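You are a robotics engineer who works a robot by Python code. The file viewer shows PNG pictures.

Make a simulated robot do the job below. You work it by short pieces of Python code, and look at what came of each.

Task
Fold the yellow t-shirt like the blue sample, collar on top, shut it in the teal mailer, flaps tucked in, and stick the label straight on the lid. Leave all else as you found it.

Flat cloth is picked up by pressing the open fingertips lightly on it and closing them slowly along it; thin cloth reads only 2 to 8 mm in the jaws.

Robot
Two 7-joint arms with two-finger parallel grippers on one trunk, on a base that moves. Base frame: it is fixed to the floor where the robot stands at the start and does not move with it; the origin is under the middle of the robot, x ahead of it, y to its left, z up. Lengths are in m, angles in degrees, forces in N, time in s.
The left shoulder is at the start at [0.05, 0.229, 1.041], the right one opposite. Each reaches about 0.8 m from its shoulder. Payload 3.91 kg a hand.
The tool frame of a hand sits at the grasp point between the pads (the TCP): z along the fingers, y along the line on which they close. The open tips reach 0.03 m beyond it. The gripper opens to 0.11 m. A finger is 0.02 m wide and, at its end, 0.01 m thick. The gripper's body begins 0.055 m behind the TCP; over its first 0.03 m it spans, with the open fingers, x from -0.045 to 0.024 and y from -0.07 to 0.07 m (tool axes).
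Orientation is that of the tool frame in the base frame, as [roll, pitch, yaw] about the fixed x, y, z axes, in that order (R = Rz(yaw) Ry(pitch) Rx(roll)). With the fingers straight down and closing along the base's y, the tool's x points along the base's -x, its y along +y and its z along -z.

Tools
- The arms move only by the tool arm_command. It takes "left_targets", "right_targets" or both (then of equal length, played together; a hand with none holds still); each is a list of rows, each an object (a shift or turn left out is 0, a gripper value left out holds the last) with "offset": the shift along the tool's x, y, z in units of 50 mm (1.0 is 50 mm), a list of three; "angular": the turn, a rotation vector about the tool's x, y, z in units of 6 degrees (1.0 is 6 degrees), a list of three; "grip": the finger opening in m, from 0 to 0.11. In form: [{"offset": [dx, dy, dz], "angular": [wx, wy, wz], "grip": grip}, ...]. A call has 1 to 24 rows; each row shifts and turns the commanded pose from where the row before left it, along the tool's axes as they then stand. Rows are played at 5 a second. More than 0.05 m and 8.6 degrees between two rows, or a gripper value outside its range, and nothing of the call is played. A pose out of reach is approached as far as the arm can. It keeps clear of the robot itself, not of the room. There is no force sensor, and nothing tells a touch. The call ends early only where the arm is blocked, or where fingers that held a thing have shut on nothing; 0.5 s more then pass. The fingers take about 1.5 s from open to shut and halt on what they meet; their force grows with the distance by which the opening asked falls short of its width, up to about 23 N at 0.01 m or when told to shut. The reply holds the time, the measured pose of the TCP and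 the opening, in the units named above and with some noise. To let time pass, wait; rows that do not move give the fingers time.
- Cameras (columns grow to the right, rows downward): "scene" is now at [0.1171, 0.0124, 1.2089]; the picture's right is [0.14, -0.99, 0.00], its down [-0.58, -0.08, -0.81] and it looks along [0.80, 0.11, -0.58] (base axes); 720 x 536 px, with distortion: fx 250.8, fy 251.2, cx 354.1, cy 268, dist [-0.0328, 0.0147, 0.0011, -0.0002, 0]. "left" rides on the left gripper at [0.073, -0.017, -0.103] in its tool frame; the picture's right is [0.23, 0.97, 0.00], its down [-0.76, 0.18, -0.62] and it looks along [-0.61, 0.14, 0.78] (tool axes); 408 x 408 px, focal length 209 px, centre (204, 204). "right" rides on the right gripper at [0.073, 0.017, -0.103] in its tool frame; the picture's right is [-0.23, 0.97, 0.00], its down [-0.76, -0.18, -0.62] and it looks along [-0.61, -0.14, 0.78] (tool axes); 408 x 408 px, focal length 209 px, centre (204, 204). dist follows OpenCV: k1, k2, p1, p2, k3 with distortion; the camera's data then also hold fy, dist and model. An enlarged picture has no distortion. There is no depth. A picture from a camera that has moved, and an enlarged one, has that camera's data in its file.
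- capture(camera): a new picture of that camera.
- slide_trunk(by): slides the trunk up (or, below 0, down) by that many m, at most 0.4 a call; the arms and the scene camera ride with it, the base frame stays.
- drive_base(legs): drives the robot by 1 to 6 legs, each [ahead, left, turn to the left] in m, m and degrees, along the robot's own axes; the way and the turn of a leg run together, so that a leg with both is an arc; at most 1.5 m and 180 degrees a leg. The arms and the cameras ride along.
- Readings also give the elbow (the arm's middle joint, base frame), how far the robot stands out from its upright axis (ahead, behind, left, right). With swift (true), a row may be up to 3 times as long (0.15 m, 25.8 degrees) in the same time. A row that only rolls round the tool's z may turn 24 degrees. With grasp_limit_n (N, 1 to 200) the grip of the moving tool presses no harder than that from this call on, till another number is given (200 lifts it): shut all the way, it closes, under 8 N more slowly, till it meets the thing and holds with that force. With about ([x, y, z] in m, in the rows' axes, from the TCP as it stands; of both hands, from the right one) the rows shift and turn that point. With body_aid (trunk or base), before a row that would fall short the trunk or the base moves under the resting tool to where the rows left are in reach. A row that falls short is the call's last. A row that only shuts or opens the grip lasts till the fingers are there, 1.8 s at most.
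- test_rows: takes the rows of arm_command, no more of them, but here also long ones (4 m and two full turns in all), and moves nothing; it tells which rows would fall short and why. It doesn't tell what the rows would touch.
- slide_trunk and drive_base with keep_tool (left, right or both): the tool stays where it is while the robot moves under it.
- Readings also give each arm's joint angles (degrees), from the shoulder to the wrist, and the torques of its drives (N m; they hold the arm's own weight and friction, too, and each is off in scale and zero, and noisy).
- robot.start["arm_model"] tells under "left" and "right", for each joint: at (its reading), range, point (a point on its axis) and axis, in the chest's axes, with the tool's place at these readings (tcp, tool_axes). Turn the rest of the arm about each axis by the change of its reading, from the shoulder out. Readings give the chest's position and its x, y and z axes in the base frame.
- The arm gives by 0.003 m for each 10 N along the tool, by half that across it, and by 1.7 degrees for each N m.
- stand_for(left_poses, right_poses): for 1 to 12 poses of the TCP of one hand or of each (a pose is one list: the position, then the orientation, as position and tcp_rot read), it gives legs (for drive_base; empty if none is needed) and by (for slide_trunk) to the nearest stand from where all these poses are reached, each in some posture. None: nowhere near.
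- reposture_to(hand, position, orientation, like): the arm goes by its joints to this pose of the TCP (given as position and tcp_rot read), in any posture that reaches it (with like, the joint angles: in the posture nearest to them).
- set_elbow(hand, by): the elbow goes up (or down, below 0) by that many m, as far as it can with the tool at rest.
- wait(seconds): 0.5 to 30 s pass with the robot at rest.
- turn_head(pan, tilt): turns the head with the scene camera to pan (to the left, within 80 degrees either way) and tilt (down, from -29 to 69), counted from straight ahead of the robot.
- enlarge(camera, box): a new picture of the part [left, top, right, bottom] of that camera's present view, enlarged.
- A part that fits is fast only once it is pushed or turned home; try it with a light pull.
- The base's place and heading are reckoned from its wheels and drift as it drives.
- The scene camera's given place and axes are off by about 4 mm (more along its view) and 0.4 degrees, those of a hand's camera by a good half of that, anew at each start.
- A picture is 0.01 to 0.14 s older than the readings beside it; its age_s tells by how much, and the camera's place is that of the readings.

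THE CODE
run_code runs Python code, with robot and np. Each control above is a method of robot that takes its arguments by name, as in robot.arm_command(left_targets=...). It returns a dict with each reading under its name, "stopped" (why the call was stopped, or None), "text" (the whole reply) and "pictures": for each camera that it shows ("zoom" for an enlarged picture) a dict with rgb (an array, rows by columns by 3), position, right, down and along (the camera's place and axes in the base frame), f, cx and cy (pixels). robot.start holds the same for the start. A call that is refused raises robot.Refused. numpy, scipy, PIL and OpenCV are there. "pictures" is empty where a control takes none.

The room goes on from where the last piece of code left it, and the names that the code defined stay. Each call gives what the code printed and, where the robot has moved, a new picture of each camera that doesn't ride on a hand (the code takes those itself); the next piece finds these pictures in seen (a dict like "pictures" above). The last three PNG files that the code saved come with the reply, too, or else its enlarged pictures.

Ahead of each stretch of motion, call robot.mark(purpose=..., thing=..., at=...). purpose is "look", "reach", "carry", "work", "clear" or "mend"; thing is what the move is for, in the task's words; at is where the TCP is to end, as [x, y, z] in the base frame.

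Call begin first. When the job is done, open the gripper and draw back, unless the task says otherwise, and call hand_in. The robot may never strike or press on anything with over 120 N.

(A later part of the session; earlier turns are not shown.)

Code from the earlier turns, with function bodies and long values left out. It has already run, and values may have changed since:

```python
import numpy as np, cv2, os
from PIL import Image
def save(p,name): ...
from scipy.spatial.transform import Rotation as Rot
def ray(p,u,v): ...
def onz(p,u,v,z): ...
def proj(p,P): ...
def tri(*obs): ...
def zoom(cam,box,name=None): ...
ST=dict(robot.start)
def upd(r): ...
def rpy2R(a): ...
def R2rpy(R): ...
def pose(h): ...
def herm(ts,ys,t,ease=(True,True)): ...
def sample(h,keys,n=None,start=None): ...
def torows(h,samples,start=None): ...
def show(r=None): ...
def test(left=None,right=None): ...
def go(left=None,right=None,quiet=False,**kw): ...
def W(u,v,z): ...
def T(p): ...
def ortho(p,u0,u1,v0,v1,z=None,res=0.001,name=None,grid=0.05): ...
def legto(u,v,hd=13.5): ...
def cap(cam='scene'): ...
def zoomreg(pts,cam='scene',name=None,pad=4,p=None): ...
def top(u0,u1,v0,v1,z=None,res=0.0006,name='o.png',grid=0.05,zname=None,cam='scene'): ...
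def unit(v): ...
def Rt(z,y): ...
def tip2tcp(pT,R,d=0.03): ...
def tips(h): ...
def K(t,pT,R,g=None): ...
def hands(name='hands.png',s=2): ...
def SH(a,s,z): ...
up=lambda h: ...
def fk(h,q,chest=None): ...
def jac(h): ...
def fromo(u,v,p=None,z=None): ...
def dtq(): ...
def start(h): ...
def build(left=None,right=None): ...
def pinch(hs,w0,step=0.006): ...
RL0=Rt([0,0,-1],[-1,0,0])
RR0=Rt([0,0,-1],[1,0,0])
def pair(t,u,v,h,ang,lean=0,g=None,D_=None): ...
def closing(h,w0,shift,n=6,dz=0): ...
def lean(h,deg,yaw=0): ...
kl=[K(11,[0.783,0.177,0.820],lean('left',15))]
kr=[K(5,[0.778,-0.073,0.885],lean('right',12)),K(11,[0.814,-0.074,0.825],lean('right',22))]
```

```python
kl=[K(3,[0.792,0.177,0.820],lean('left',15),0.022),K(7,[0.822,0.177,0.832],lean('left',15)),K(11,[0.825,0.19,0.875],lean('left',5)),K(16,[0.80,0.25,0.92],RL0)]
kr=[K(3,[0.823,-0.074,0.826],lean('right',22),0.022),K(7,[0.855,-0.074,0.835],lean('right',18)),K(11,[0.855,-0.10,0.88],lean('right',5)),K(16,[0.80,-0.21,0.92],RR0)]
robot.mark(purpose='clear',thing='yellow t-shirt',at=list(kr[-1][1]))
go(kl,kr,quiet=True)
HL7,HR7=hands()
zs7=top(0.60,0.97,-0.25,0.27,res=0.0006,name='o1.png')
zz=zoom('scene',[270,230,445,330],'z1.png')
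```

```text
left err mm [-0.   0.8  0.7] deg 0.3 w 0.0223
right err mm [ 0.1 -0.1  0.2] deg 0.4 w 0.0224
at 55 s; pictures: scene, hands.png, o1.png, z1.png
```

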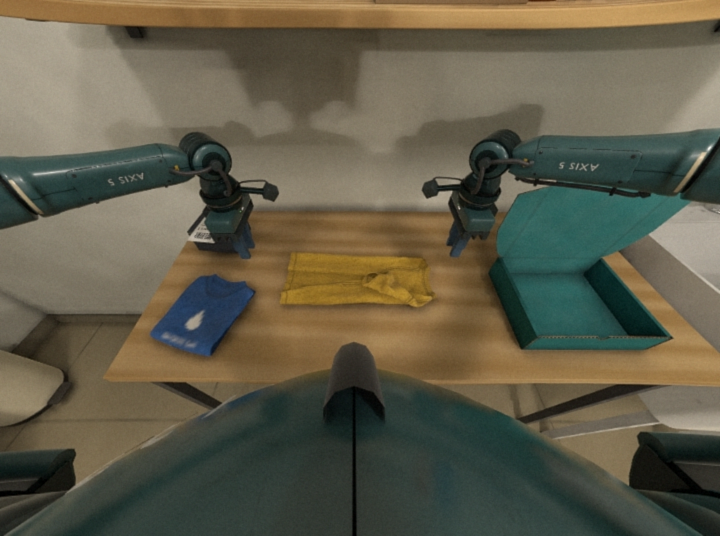

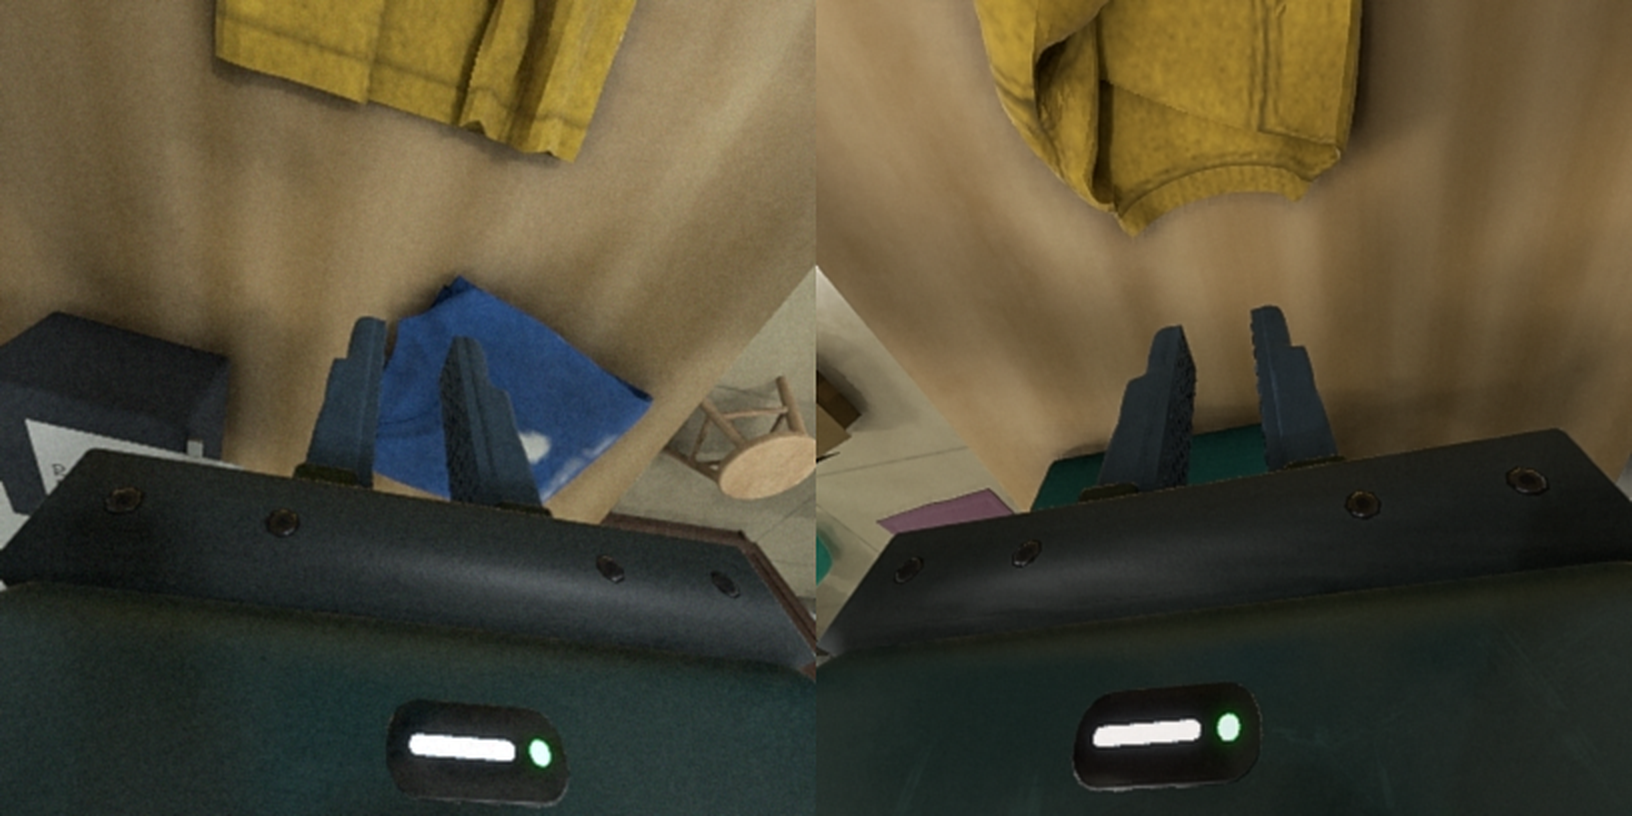

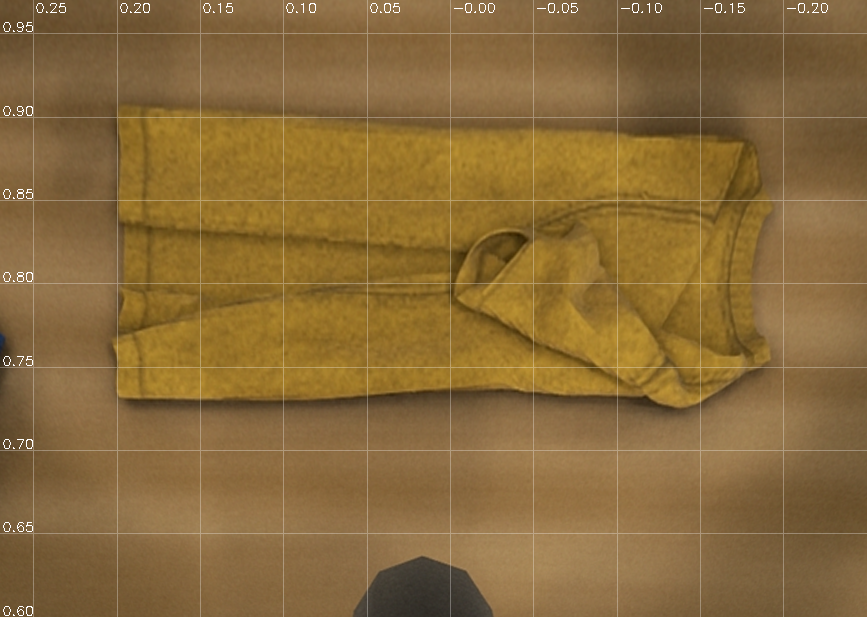

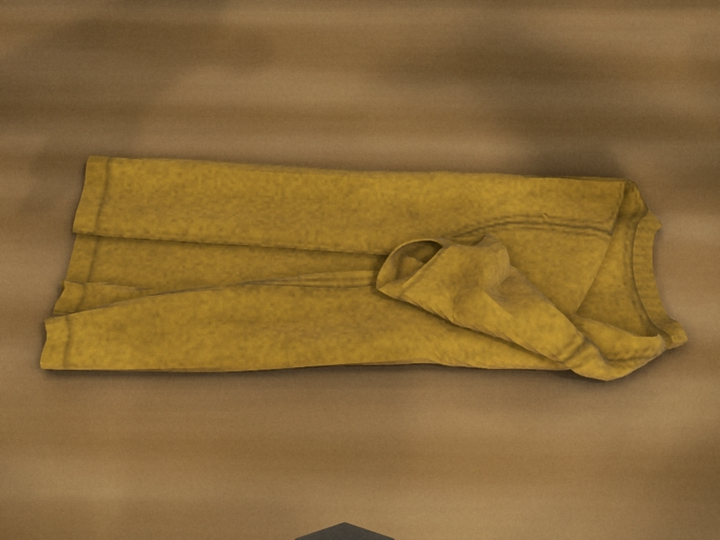

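```python
zz=zoom('scene',[358,255,440,316],'z1.png')
zr=zoom('right',[70,0,230,130],'z2.png'); Image.open('z2.png').resize((816,816),Image.LANCZOS).save('z2.png')
```

```text
at 55 s; pictures: z1.png, z2.png
```

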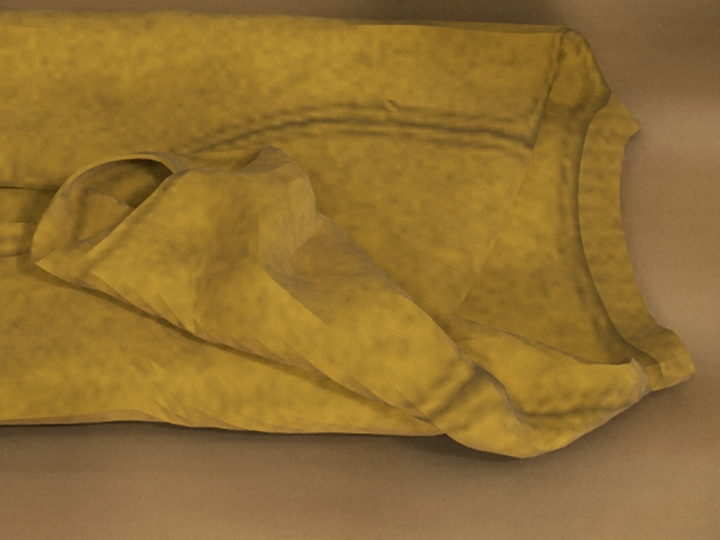

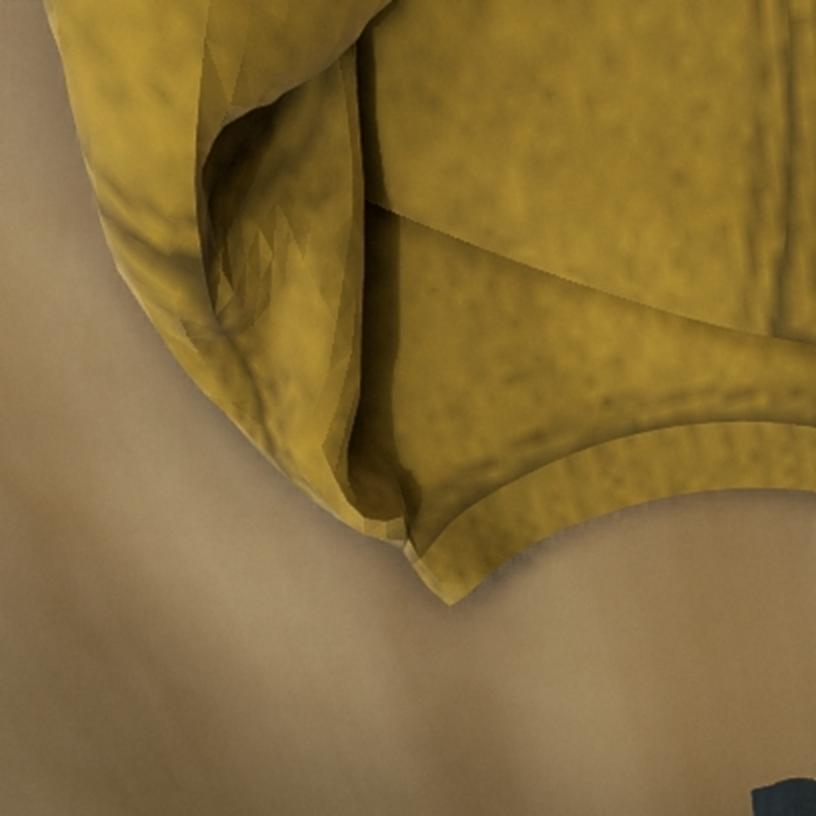

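```python
kr=[K(7,[0.805,-0.085,0.875],RR0,0.04)]
robot.mark(purpose='mend',thing='yellow t-shirt',at=list(kr[-1][1]))
go(None,kr,quiet=True)
HR8=cap('right')
zr=zoom('right',[70,20,300,250],'z2.png'); Image.open('z2.png').resize((816,816),Image.LANCZOS).save('z2.png')
```

```text
right err mm [0.3 0.7 0.6] deg 0.4 w 0.0405
at 57 s; pictures: scene, z2.png
```

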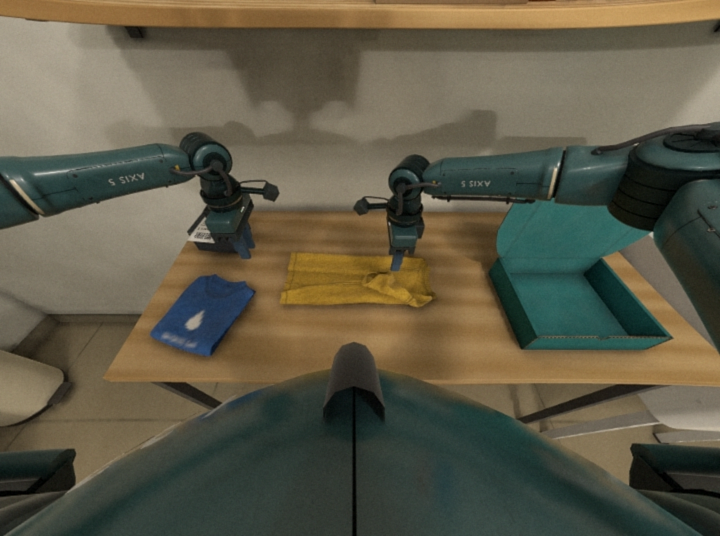

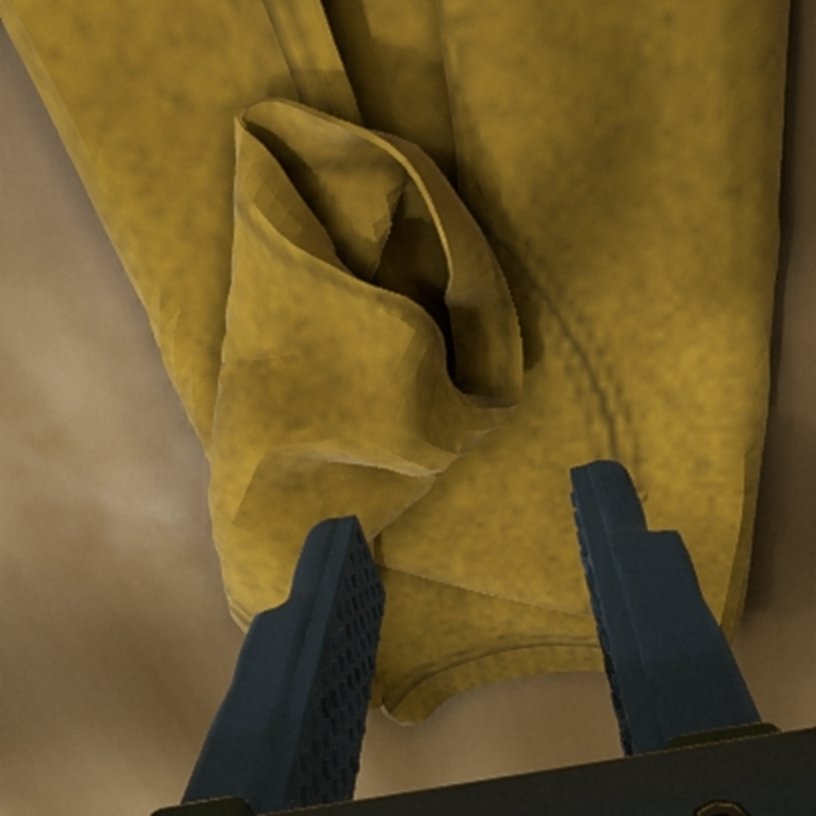

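```python
for n,a,b in [('cuffcorner',(240,117),(35,264)),('tip',(516,404),(270,146)),('edge',(433,476),(317,214)),('collar',(412,724),(694,372)),('seam',(238,612),(470,375))]:
    X,e=tri((zr,a[0]/2,a[1]/2),(zz,*b)); print(n,T(X),np.round(e,4))
for z in (0.815,0.825,0.835): print(z,[T(onz(zr,a/2,b/2,z))[:2] for a,b in [(516,404),(433,476),(400,380),(225,380)]])
```

```text
cuffcorner [ 0.7746 -0.0057  0.8228] [0.0024 0.0024]
tip [ 0.8173 -0.0756  0.8256] [0.0024 0.0024]
edge [ 0.792  -0.0879  0.8264] [0.0034 0.0034]
collar [ 0.7536 -0.1933  0.8043] [0.003 0.003]
seam [ 0.7287 -0.1167  0.8356] [0.0016 0.0016]
0.815 [array([ 0.8174, -0.0819]), array([ 0.7907, -0.0965]), array([ 0.7894, -0.0688]), array([ 0.7453, -0.0583])]
0.825 [array([ 0.8177, -0.0783]), array([ 0.7923, -0.0921]), array([ 0.7912, -0.0659]), array([ 0.7493, -0.0559])]
0.835 [array([ 0.818 , -0.0747]), array([ 0.794 , -0.0878]), array([ 0.7929, -0.0629]), array([ 0.7533, -0.0536])]
at 57 s; pictures: none, as the robot has not moved
```

```python
robot.mark(purpose='mend',thing='yellow t-shirt',at=list(W(0.805,-0.074,0.843)))
go(None,[K(5,[0.805,-0.074,0.813],RR0)],quiet=True)
go(None,closing('right',0.04,[-0.005,0,0],n=6),quiet=True)
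if ST['right_width']>0.0015:
    go(None,[K(5,[0.775,-0.078,0.865],RR0),K(9,[0.715,-0.083,0.885],RR0)],quiet=True)
HL7,HR7=hands()
zz=zoom('scene',[340,230,460,330],'z1.png')
```

```text
right err mm [-0.2  0.4  0.8] deg 0.3 w 0.0405
right err mm [0.3 0.7 1. ] deg 0.3 w 0.0041
right err mm [-0.1  0.1  0.8] deg 0.5 w 0.0041
at 78 s; pictures: scene, hands.png, z1.png
```

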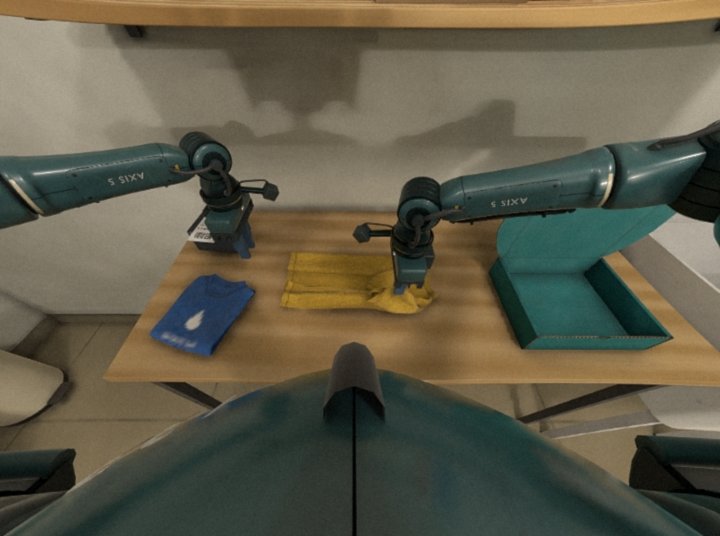

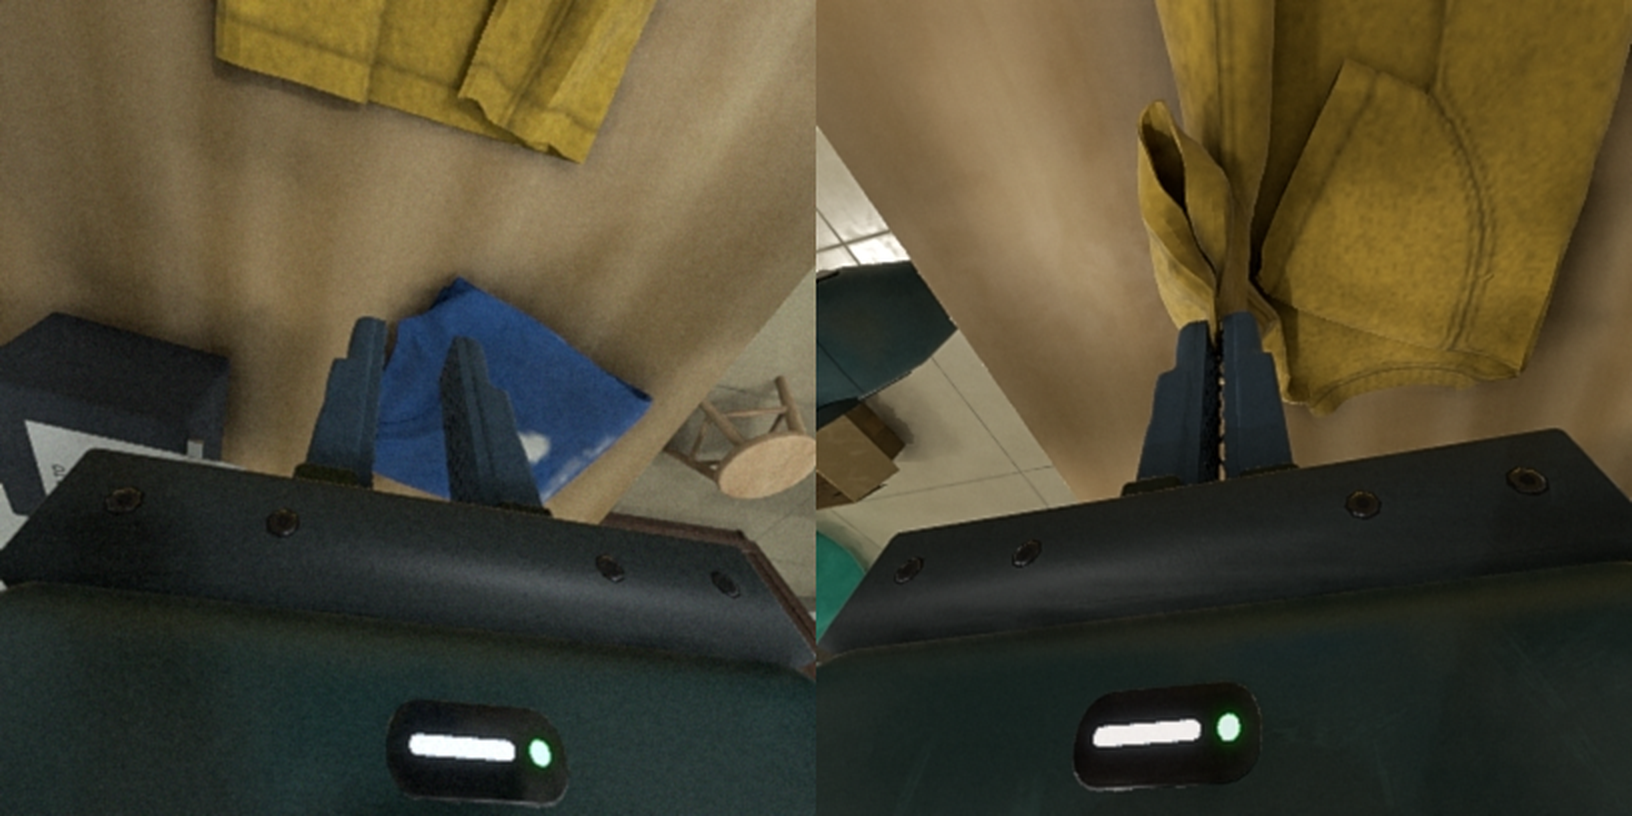

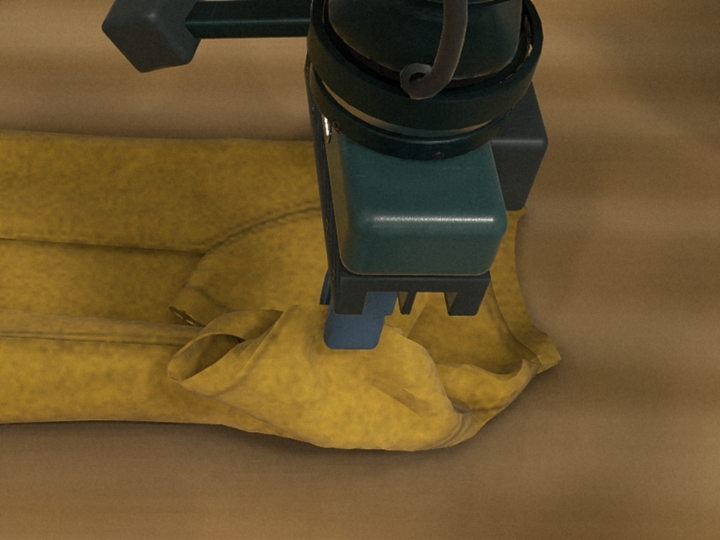

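```python
def side(h,deg,back=0):
    # fingers lean: hand's top toward its own side by deg, toward the robot by back
    s=1 if h=='left' else -1
    R=Rot.from_rotvec([0,-np.radians(back),0]).as_matrix()@Rot.from_rotvec([-s*np.radians(deg),0,0]).as_matrix()
    return Rt(R@np.array([0,0,-1.]),R@np.array([-s,0,0.]))
RLp=side('left',40); print(T(RLp[:,2]),T(lean('right',-20)[:,2]))
kl=[K(6,[0.815,0.10,0.90],side('left',20),0.0),K(13,[0.80,-0.11,0.86],RLp),K(19,[0.795,-0.135,0.8085],RLp)]
kr=[K(7,[0.668,-0.088,0.865],lean('right',-22))]
r=test(kl,kr)
robot.mark(purpose='mend',thing='yellow t-shirt',at=list(kl[-1][1]))
go(kl,kr)
HL7,HR7=hands()
```

```text
[ 0.     -0.6428 -0.766 ] [ 0.342  -0.     -0.9397]
every row is in reach
left err mm [0.1 0.4 5.3] deg 0.6 w 0.0
right err mm [-0.7  1.1  0.9] deg 0.2 w 0.0038
t 81.8 stopped None
  left [0.8001 0.0735 0.8368] [-179.7, -40.3, -77.1] w 0.0 q [65.5, 4.4, -89.2, 61.7, -83.4, 45.3, -45.4] el [0.5548, 0.3891, 1.0528]
  right [0.6585 0.0688 0.8937] [158.0, -0.2, 103.4] w 0.0038 q [96.9, 29.8, -122.4, 130.9, -127.9, 70.9, 21.9] el [0.6929, -0.1969, 1.204]
  base [0.2862, 0.0885, 13.6] chest [0.287, 0.0835, 1.181] out [0.55, 0.3, 0.3, 0.43]
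at 82 s; pictures: scene, hands.png
```

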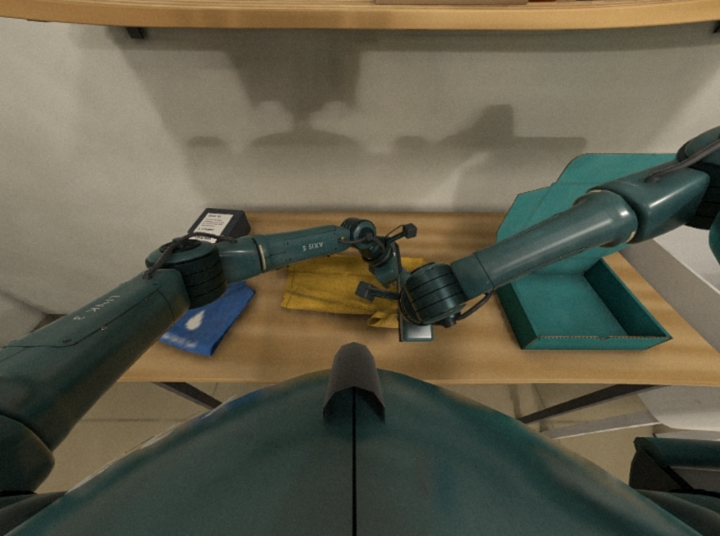

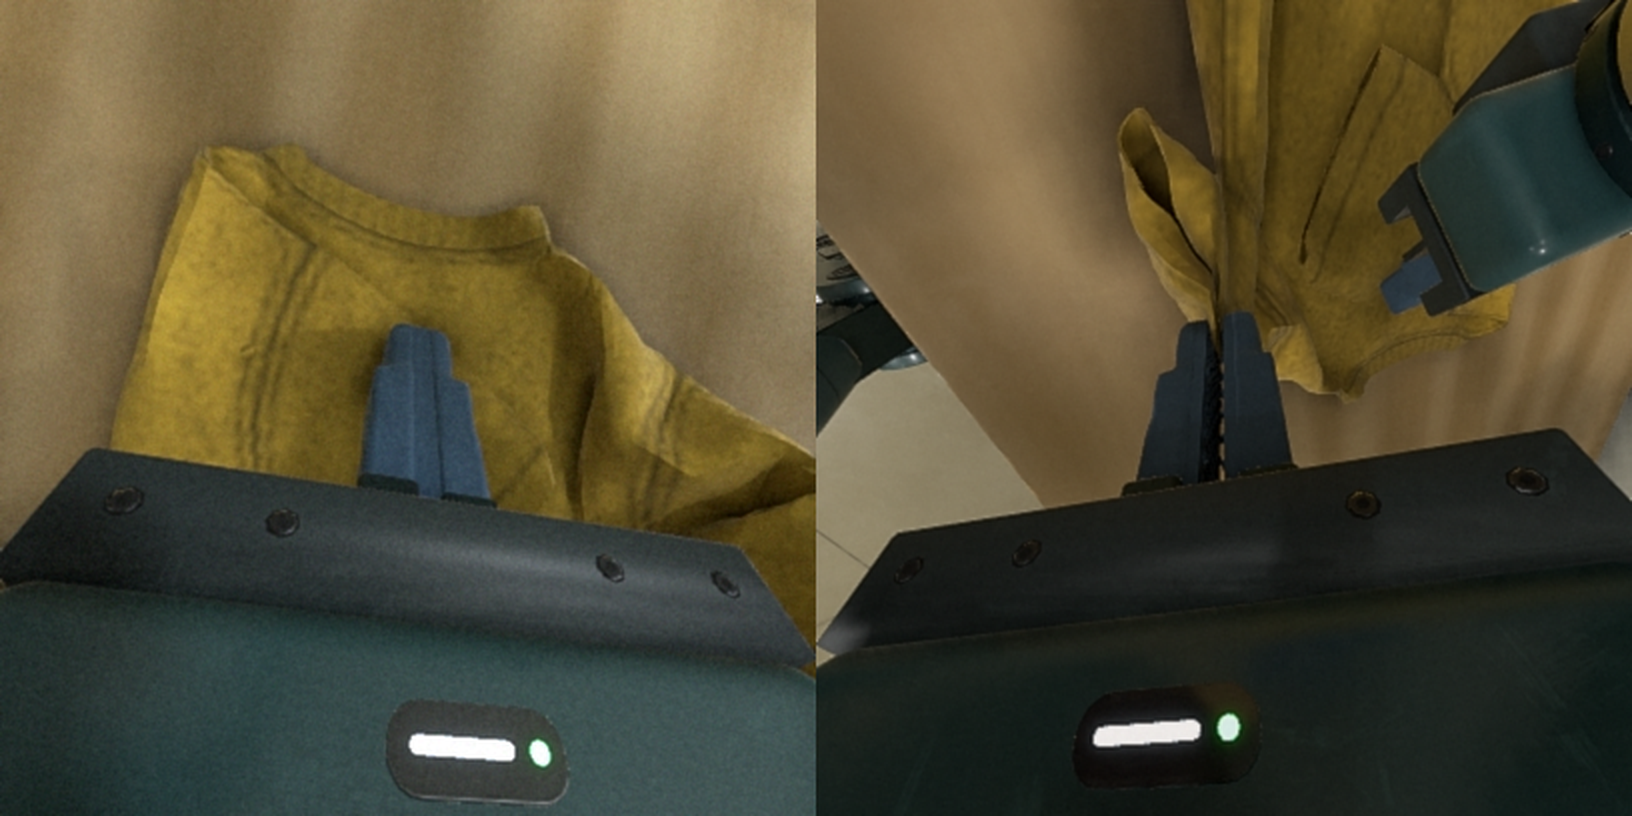

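```python
kl=[K(3,[0.795,-0.135,0.8105],RLp)]
kr=[K(7,[0.622,-0.095,0.858],lean('right',-25))]
robot.mark(purpose='mend',thing='yellow t-shirt',at=list(kr[-1][1]))
go(kl,kr,quiet=True)
HL7,HR7=hands()
```

```text
left err mm [0.4 0.  3.6] deg 0.6 w 0.0
right err mm [-0.4  1.7  1.1] deg 0.3 w 0.0039
at 84 s; pictures: scene, hands.png
```

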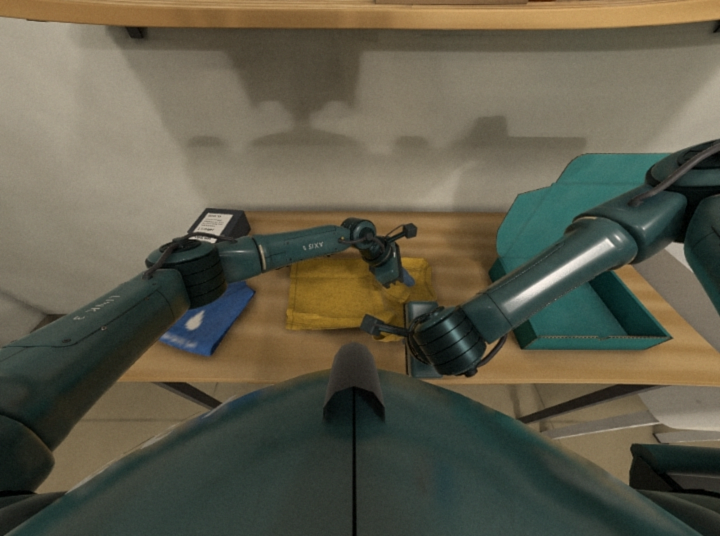

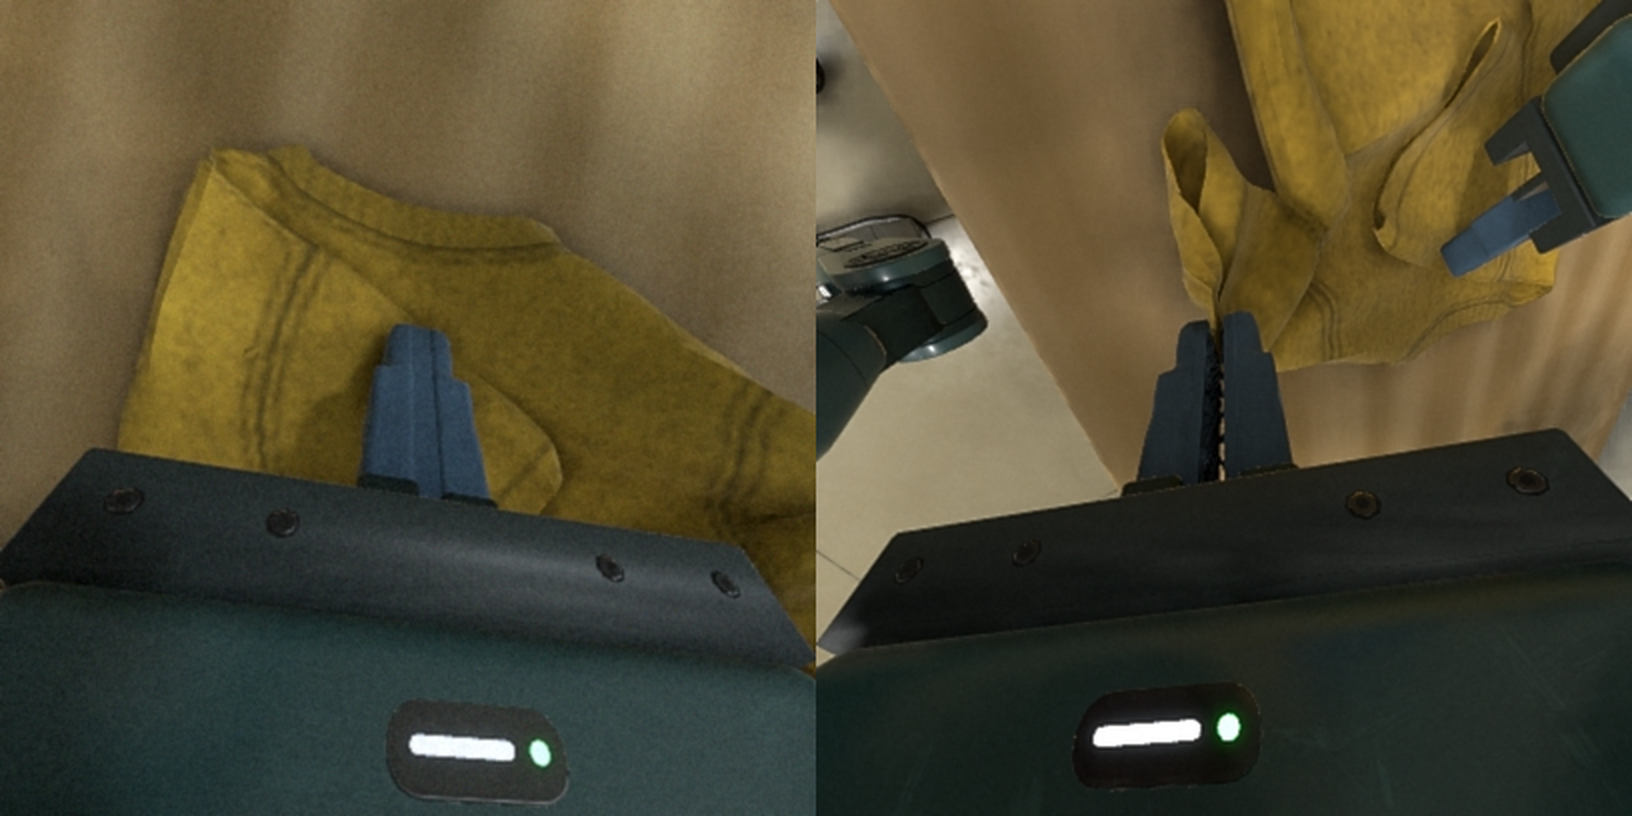

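```python
Sx=seen['scene']; print(T(onz(Sx,287,329.5,0.802)),T(onz(Sx,290,266,0.805)))
hc=T(onz(Sx,287,329.5,0.802))
kl=[K(4,[0.797,-0.12,0.865],RLp,0.04),K(11,[0.76,0.08,0.885],side('left',20)),K(18,[hc[0]+0.03,hc[1]-0.02,0.855],RL0)]
kr=[K(5,[0.626,-0.094,0.848],lean('right',-22))]
robot.mark(purpose='mend',thing='yellow t-shirt',at=list(kl[-1][1]))
go(kl,kr,quiet=True)
HL7,HR7=hands()
zs7=top(0.57,0.97,-0.25,0.27,res=0.0006,name='o1.png')
ortho(HL7,0.62,0.92,0.05,0.25,0.806,0.0004,'o2.png',0.02);
```

```text
[0.6635 0.1689 0.802 ] [0.8506 0.1931 0.805 ]
left err mm [ 0.5  1.4 -0.1] deg 0.5 w 0.04
right err mm [-0.7  1.3  0.6] deg 0.2 w 0.0038
at 88 s; pictures: scene, hands.png, o1.png, o2.png
```

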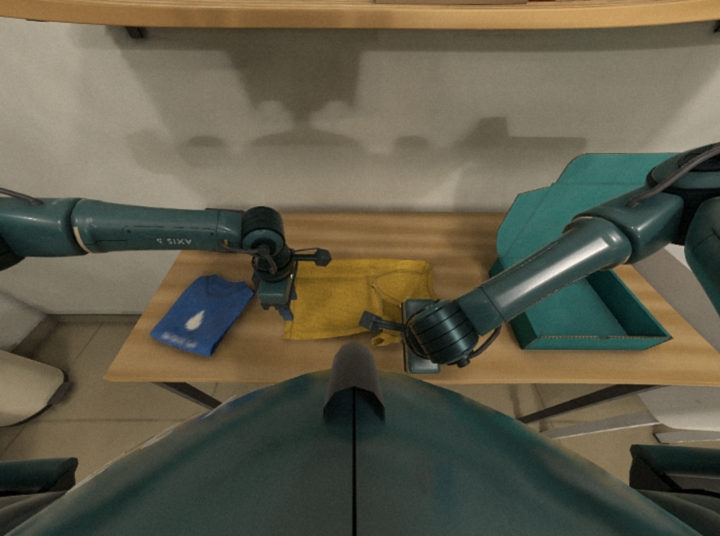

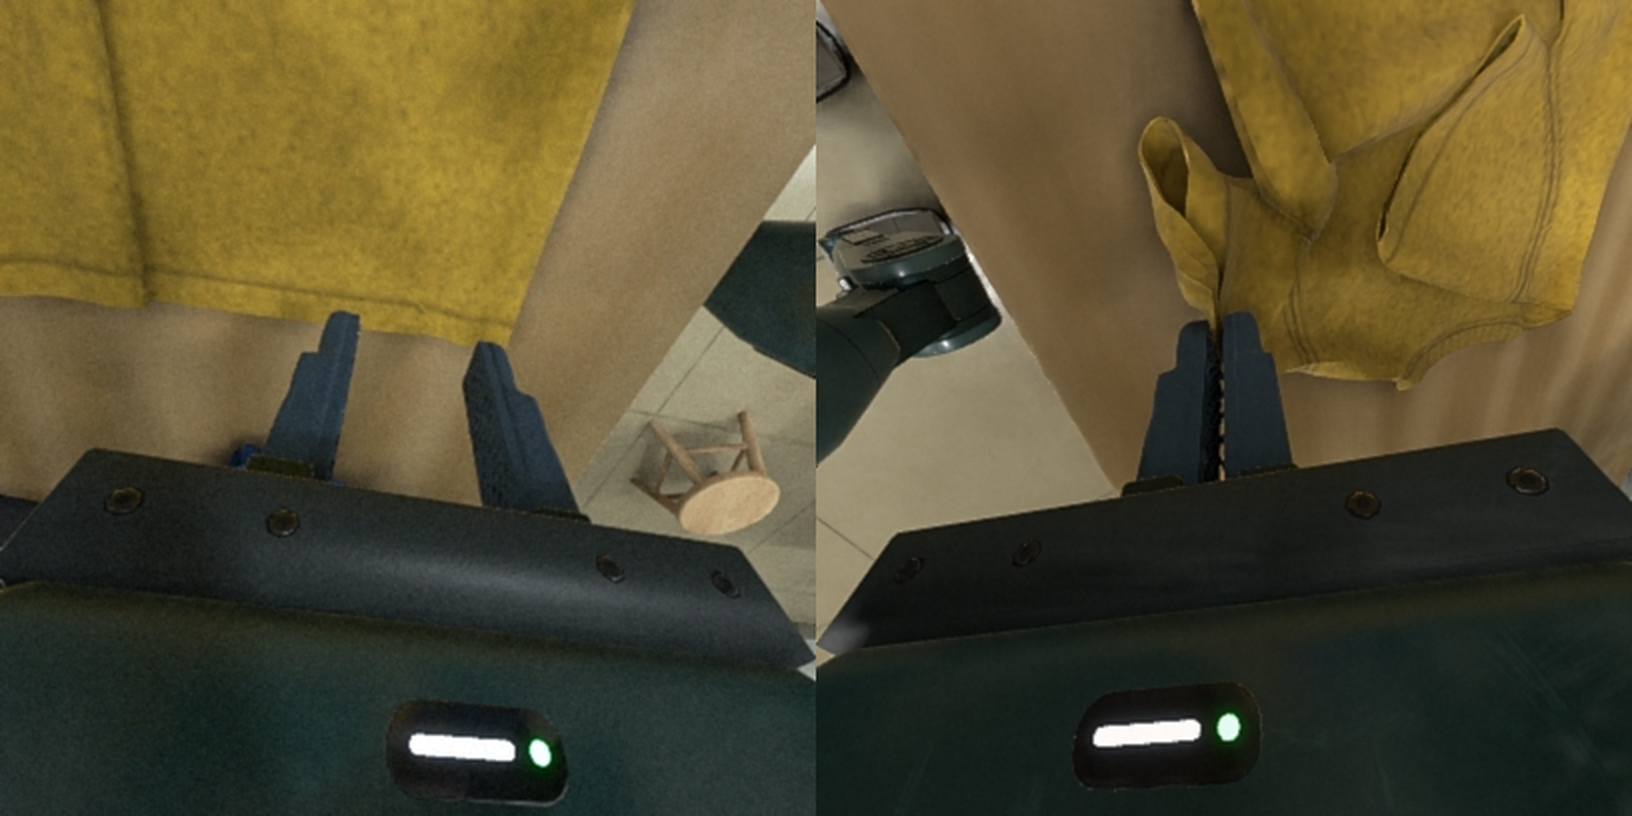

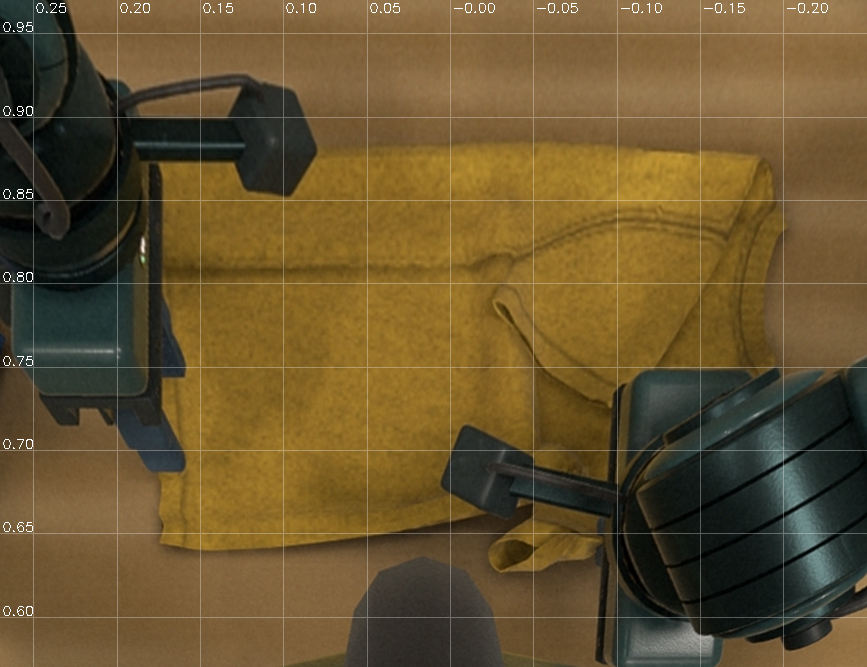

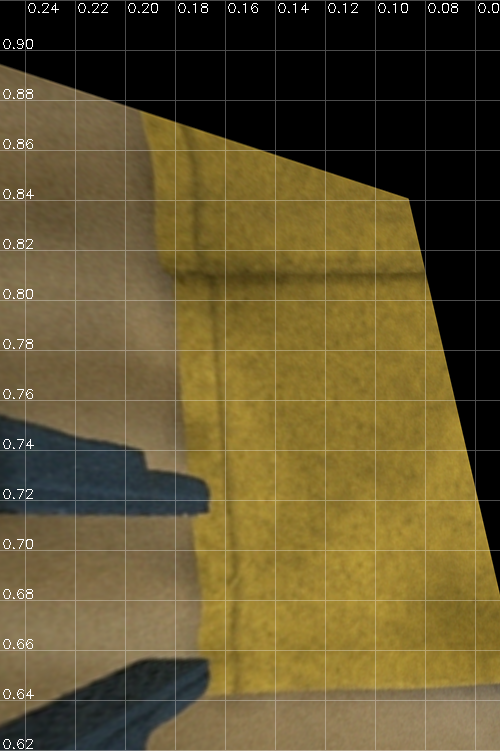

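```python
robot.mark(purpose='mend',thing='yellow t-shirt',at=list(W(0.668,0.15,0.833)))
go([K(5,[0.668,0.151,0.8025],RL0,0.037)],None,quiet=True)
go(closing('left',0.037,[0.008,0,0],n=6),None,quiet=True)
if ST['left_width']>0.0015:
    go([K(6,[0.680,0.175,0.822],RL0)],[K(6,[0.630,-0.100,0.860],lean('right',-15))],quiet=True)
HL7,HR7=hands()
zs7=top(0.57,0.97,-0.25,0.27,res=0.0006,name='o1.png')
```

```text
left err mm [1.5 1.1 2.5] deg 0.6 w 0.037
left err mm [-0.1  0.6  2.3] deg 0.3 w 0.0036
left err mm [0.  1.1 0.4] deg 0.2 w 0.0035
right err mm [-0.5  1.3  0.8] deg 0.3 w 0.0038
at 93 s; pictures: scene, hands.png, o1.png
```

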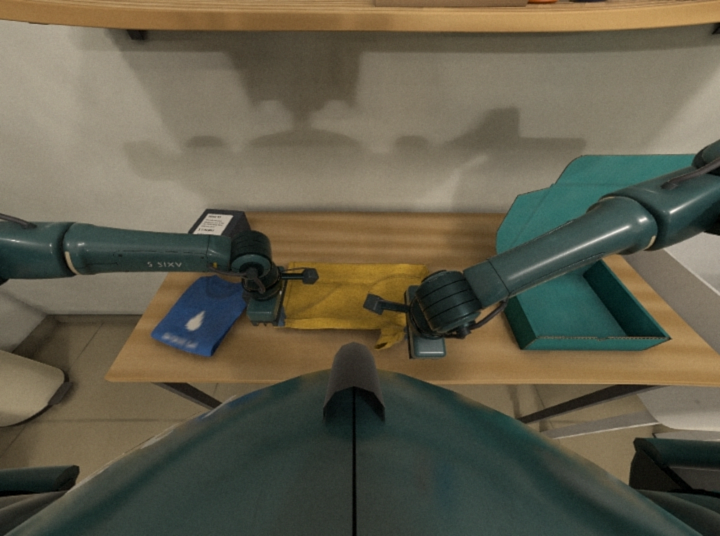

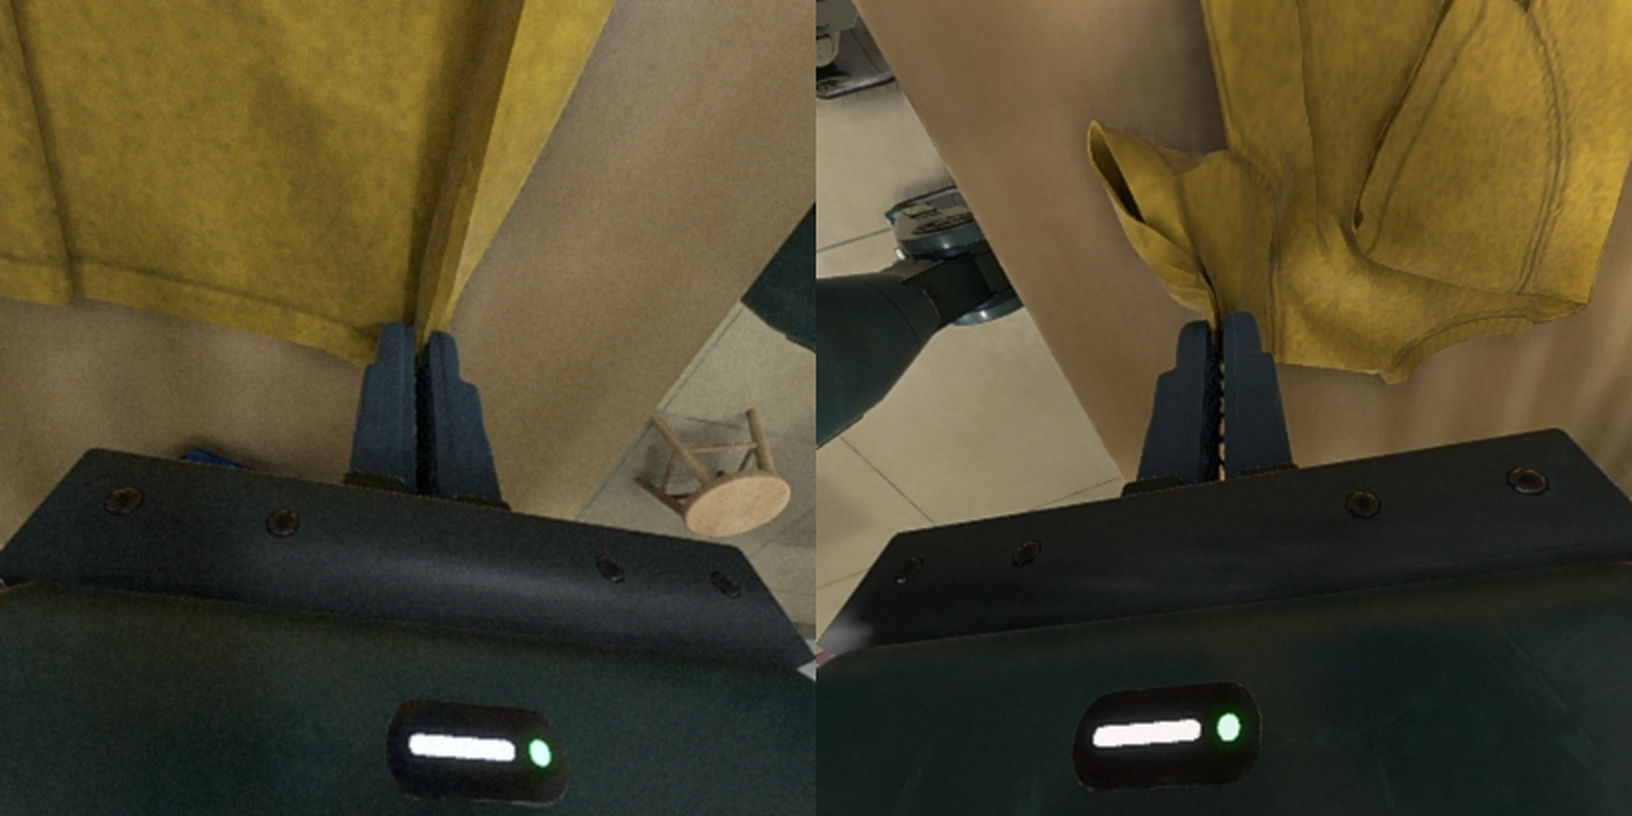

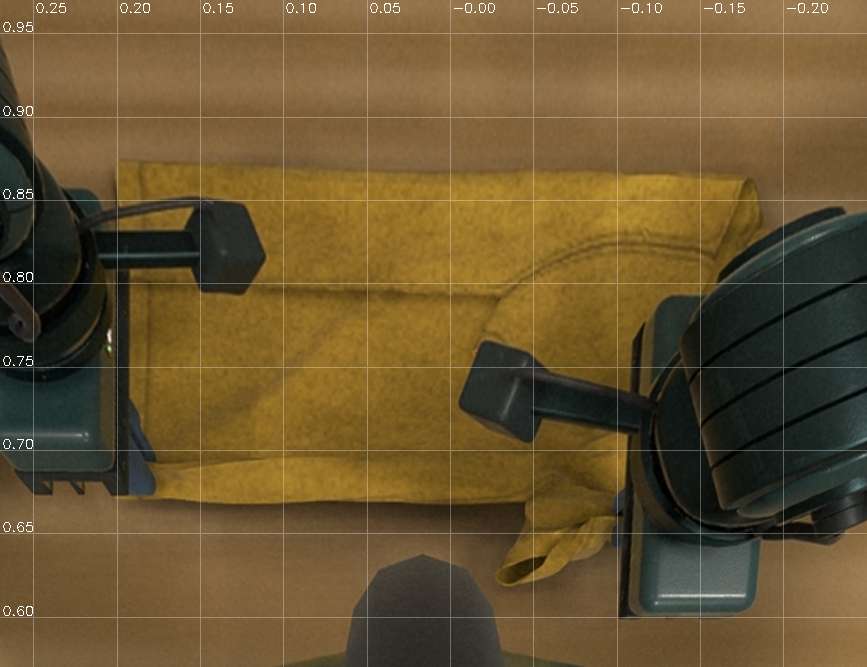

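```python
kl=[K(4,[0.690,0.177,0.833],RL0),K(8,[0.707,0.177,0.838],lean('left',4)),K(12,[0.726,0.177,0.834],lean('left',10)),K(17,[0.742,0.177,0.820],lean('left',16))]
kr=[K(4,[0.662,-0.098,0.893],lean('right',-8)),K(8,[0.710,-0.096,0.903],lean('right',3)),K(12,[0.762,-0.094,0.878],lean('right',15)),K(17,[0.796,-0.093,0.826],lean('right',28))]
test(kl,kr)
robot.mark(purpose='work',thing='yellow t-shirt',at=list(kr[-1][1]))
go(kl,kr,quiet=True)
HL6,HR6=hands()
zs6=top(0.60,0.97,-0.25,0.27,res=0.0006,name='o1.png')
zz=zoom('scene',[345,235,455,320],'z1.png')
```

```text
every row is in reach
left err mm [ 0.3  0.2 -0.3] deg 0.4 w 0.0035
right err mm [-0.5  0.1  0.3] deg 0.6 w 0.0036
at 99 s; pictures: scene, hands.png, o1.png, z1.png
```

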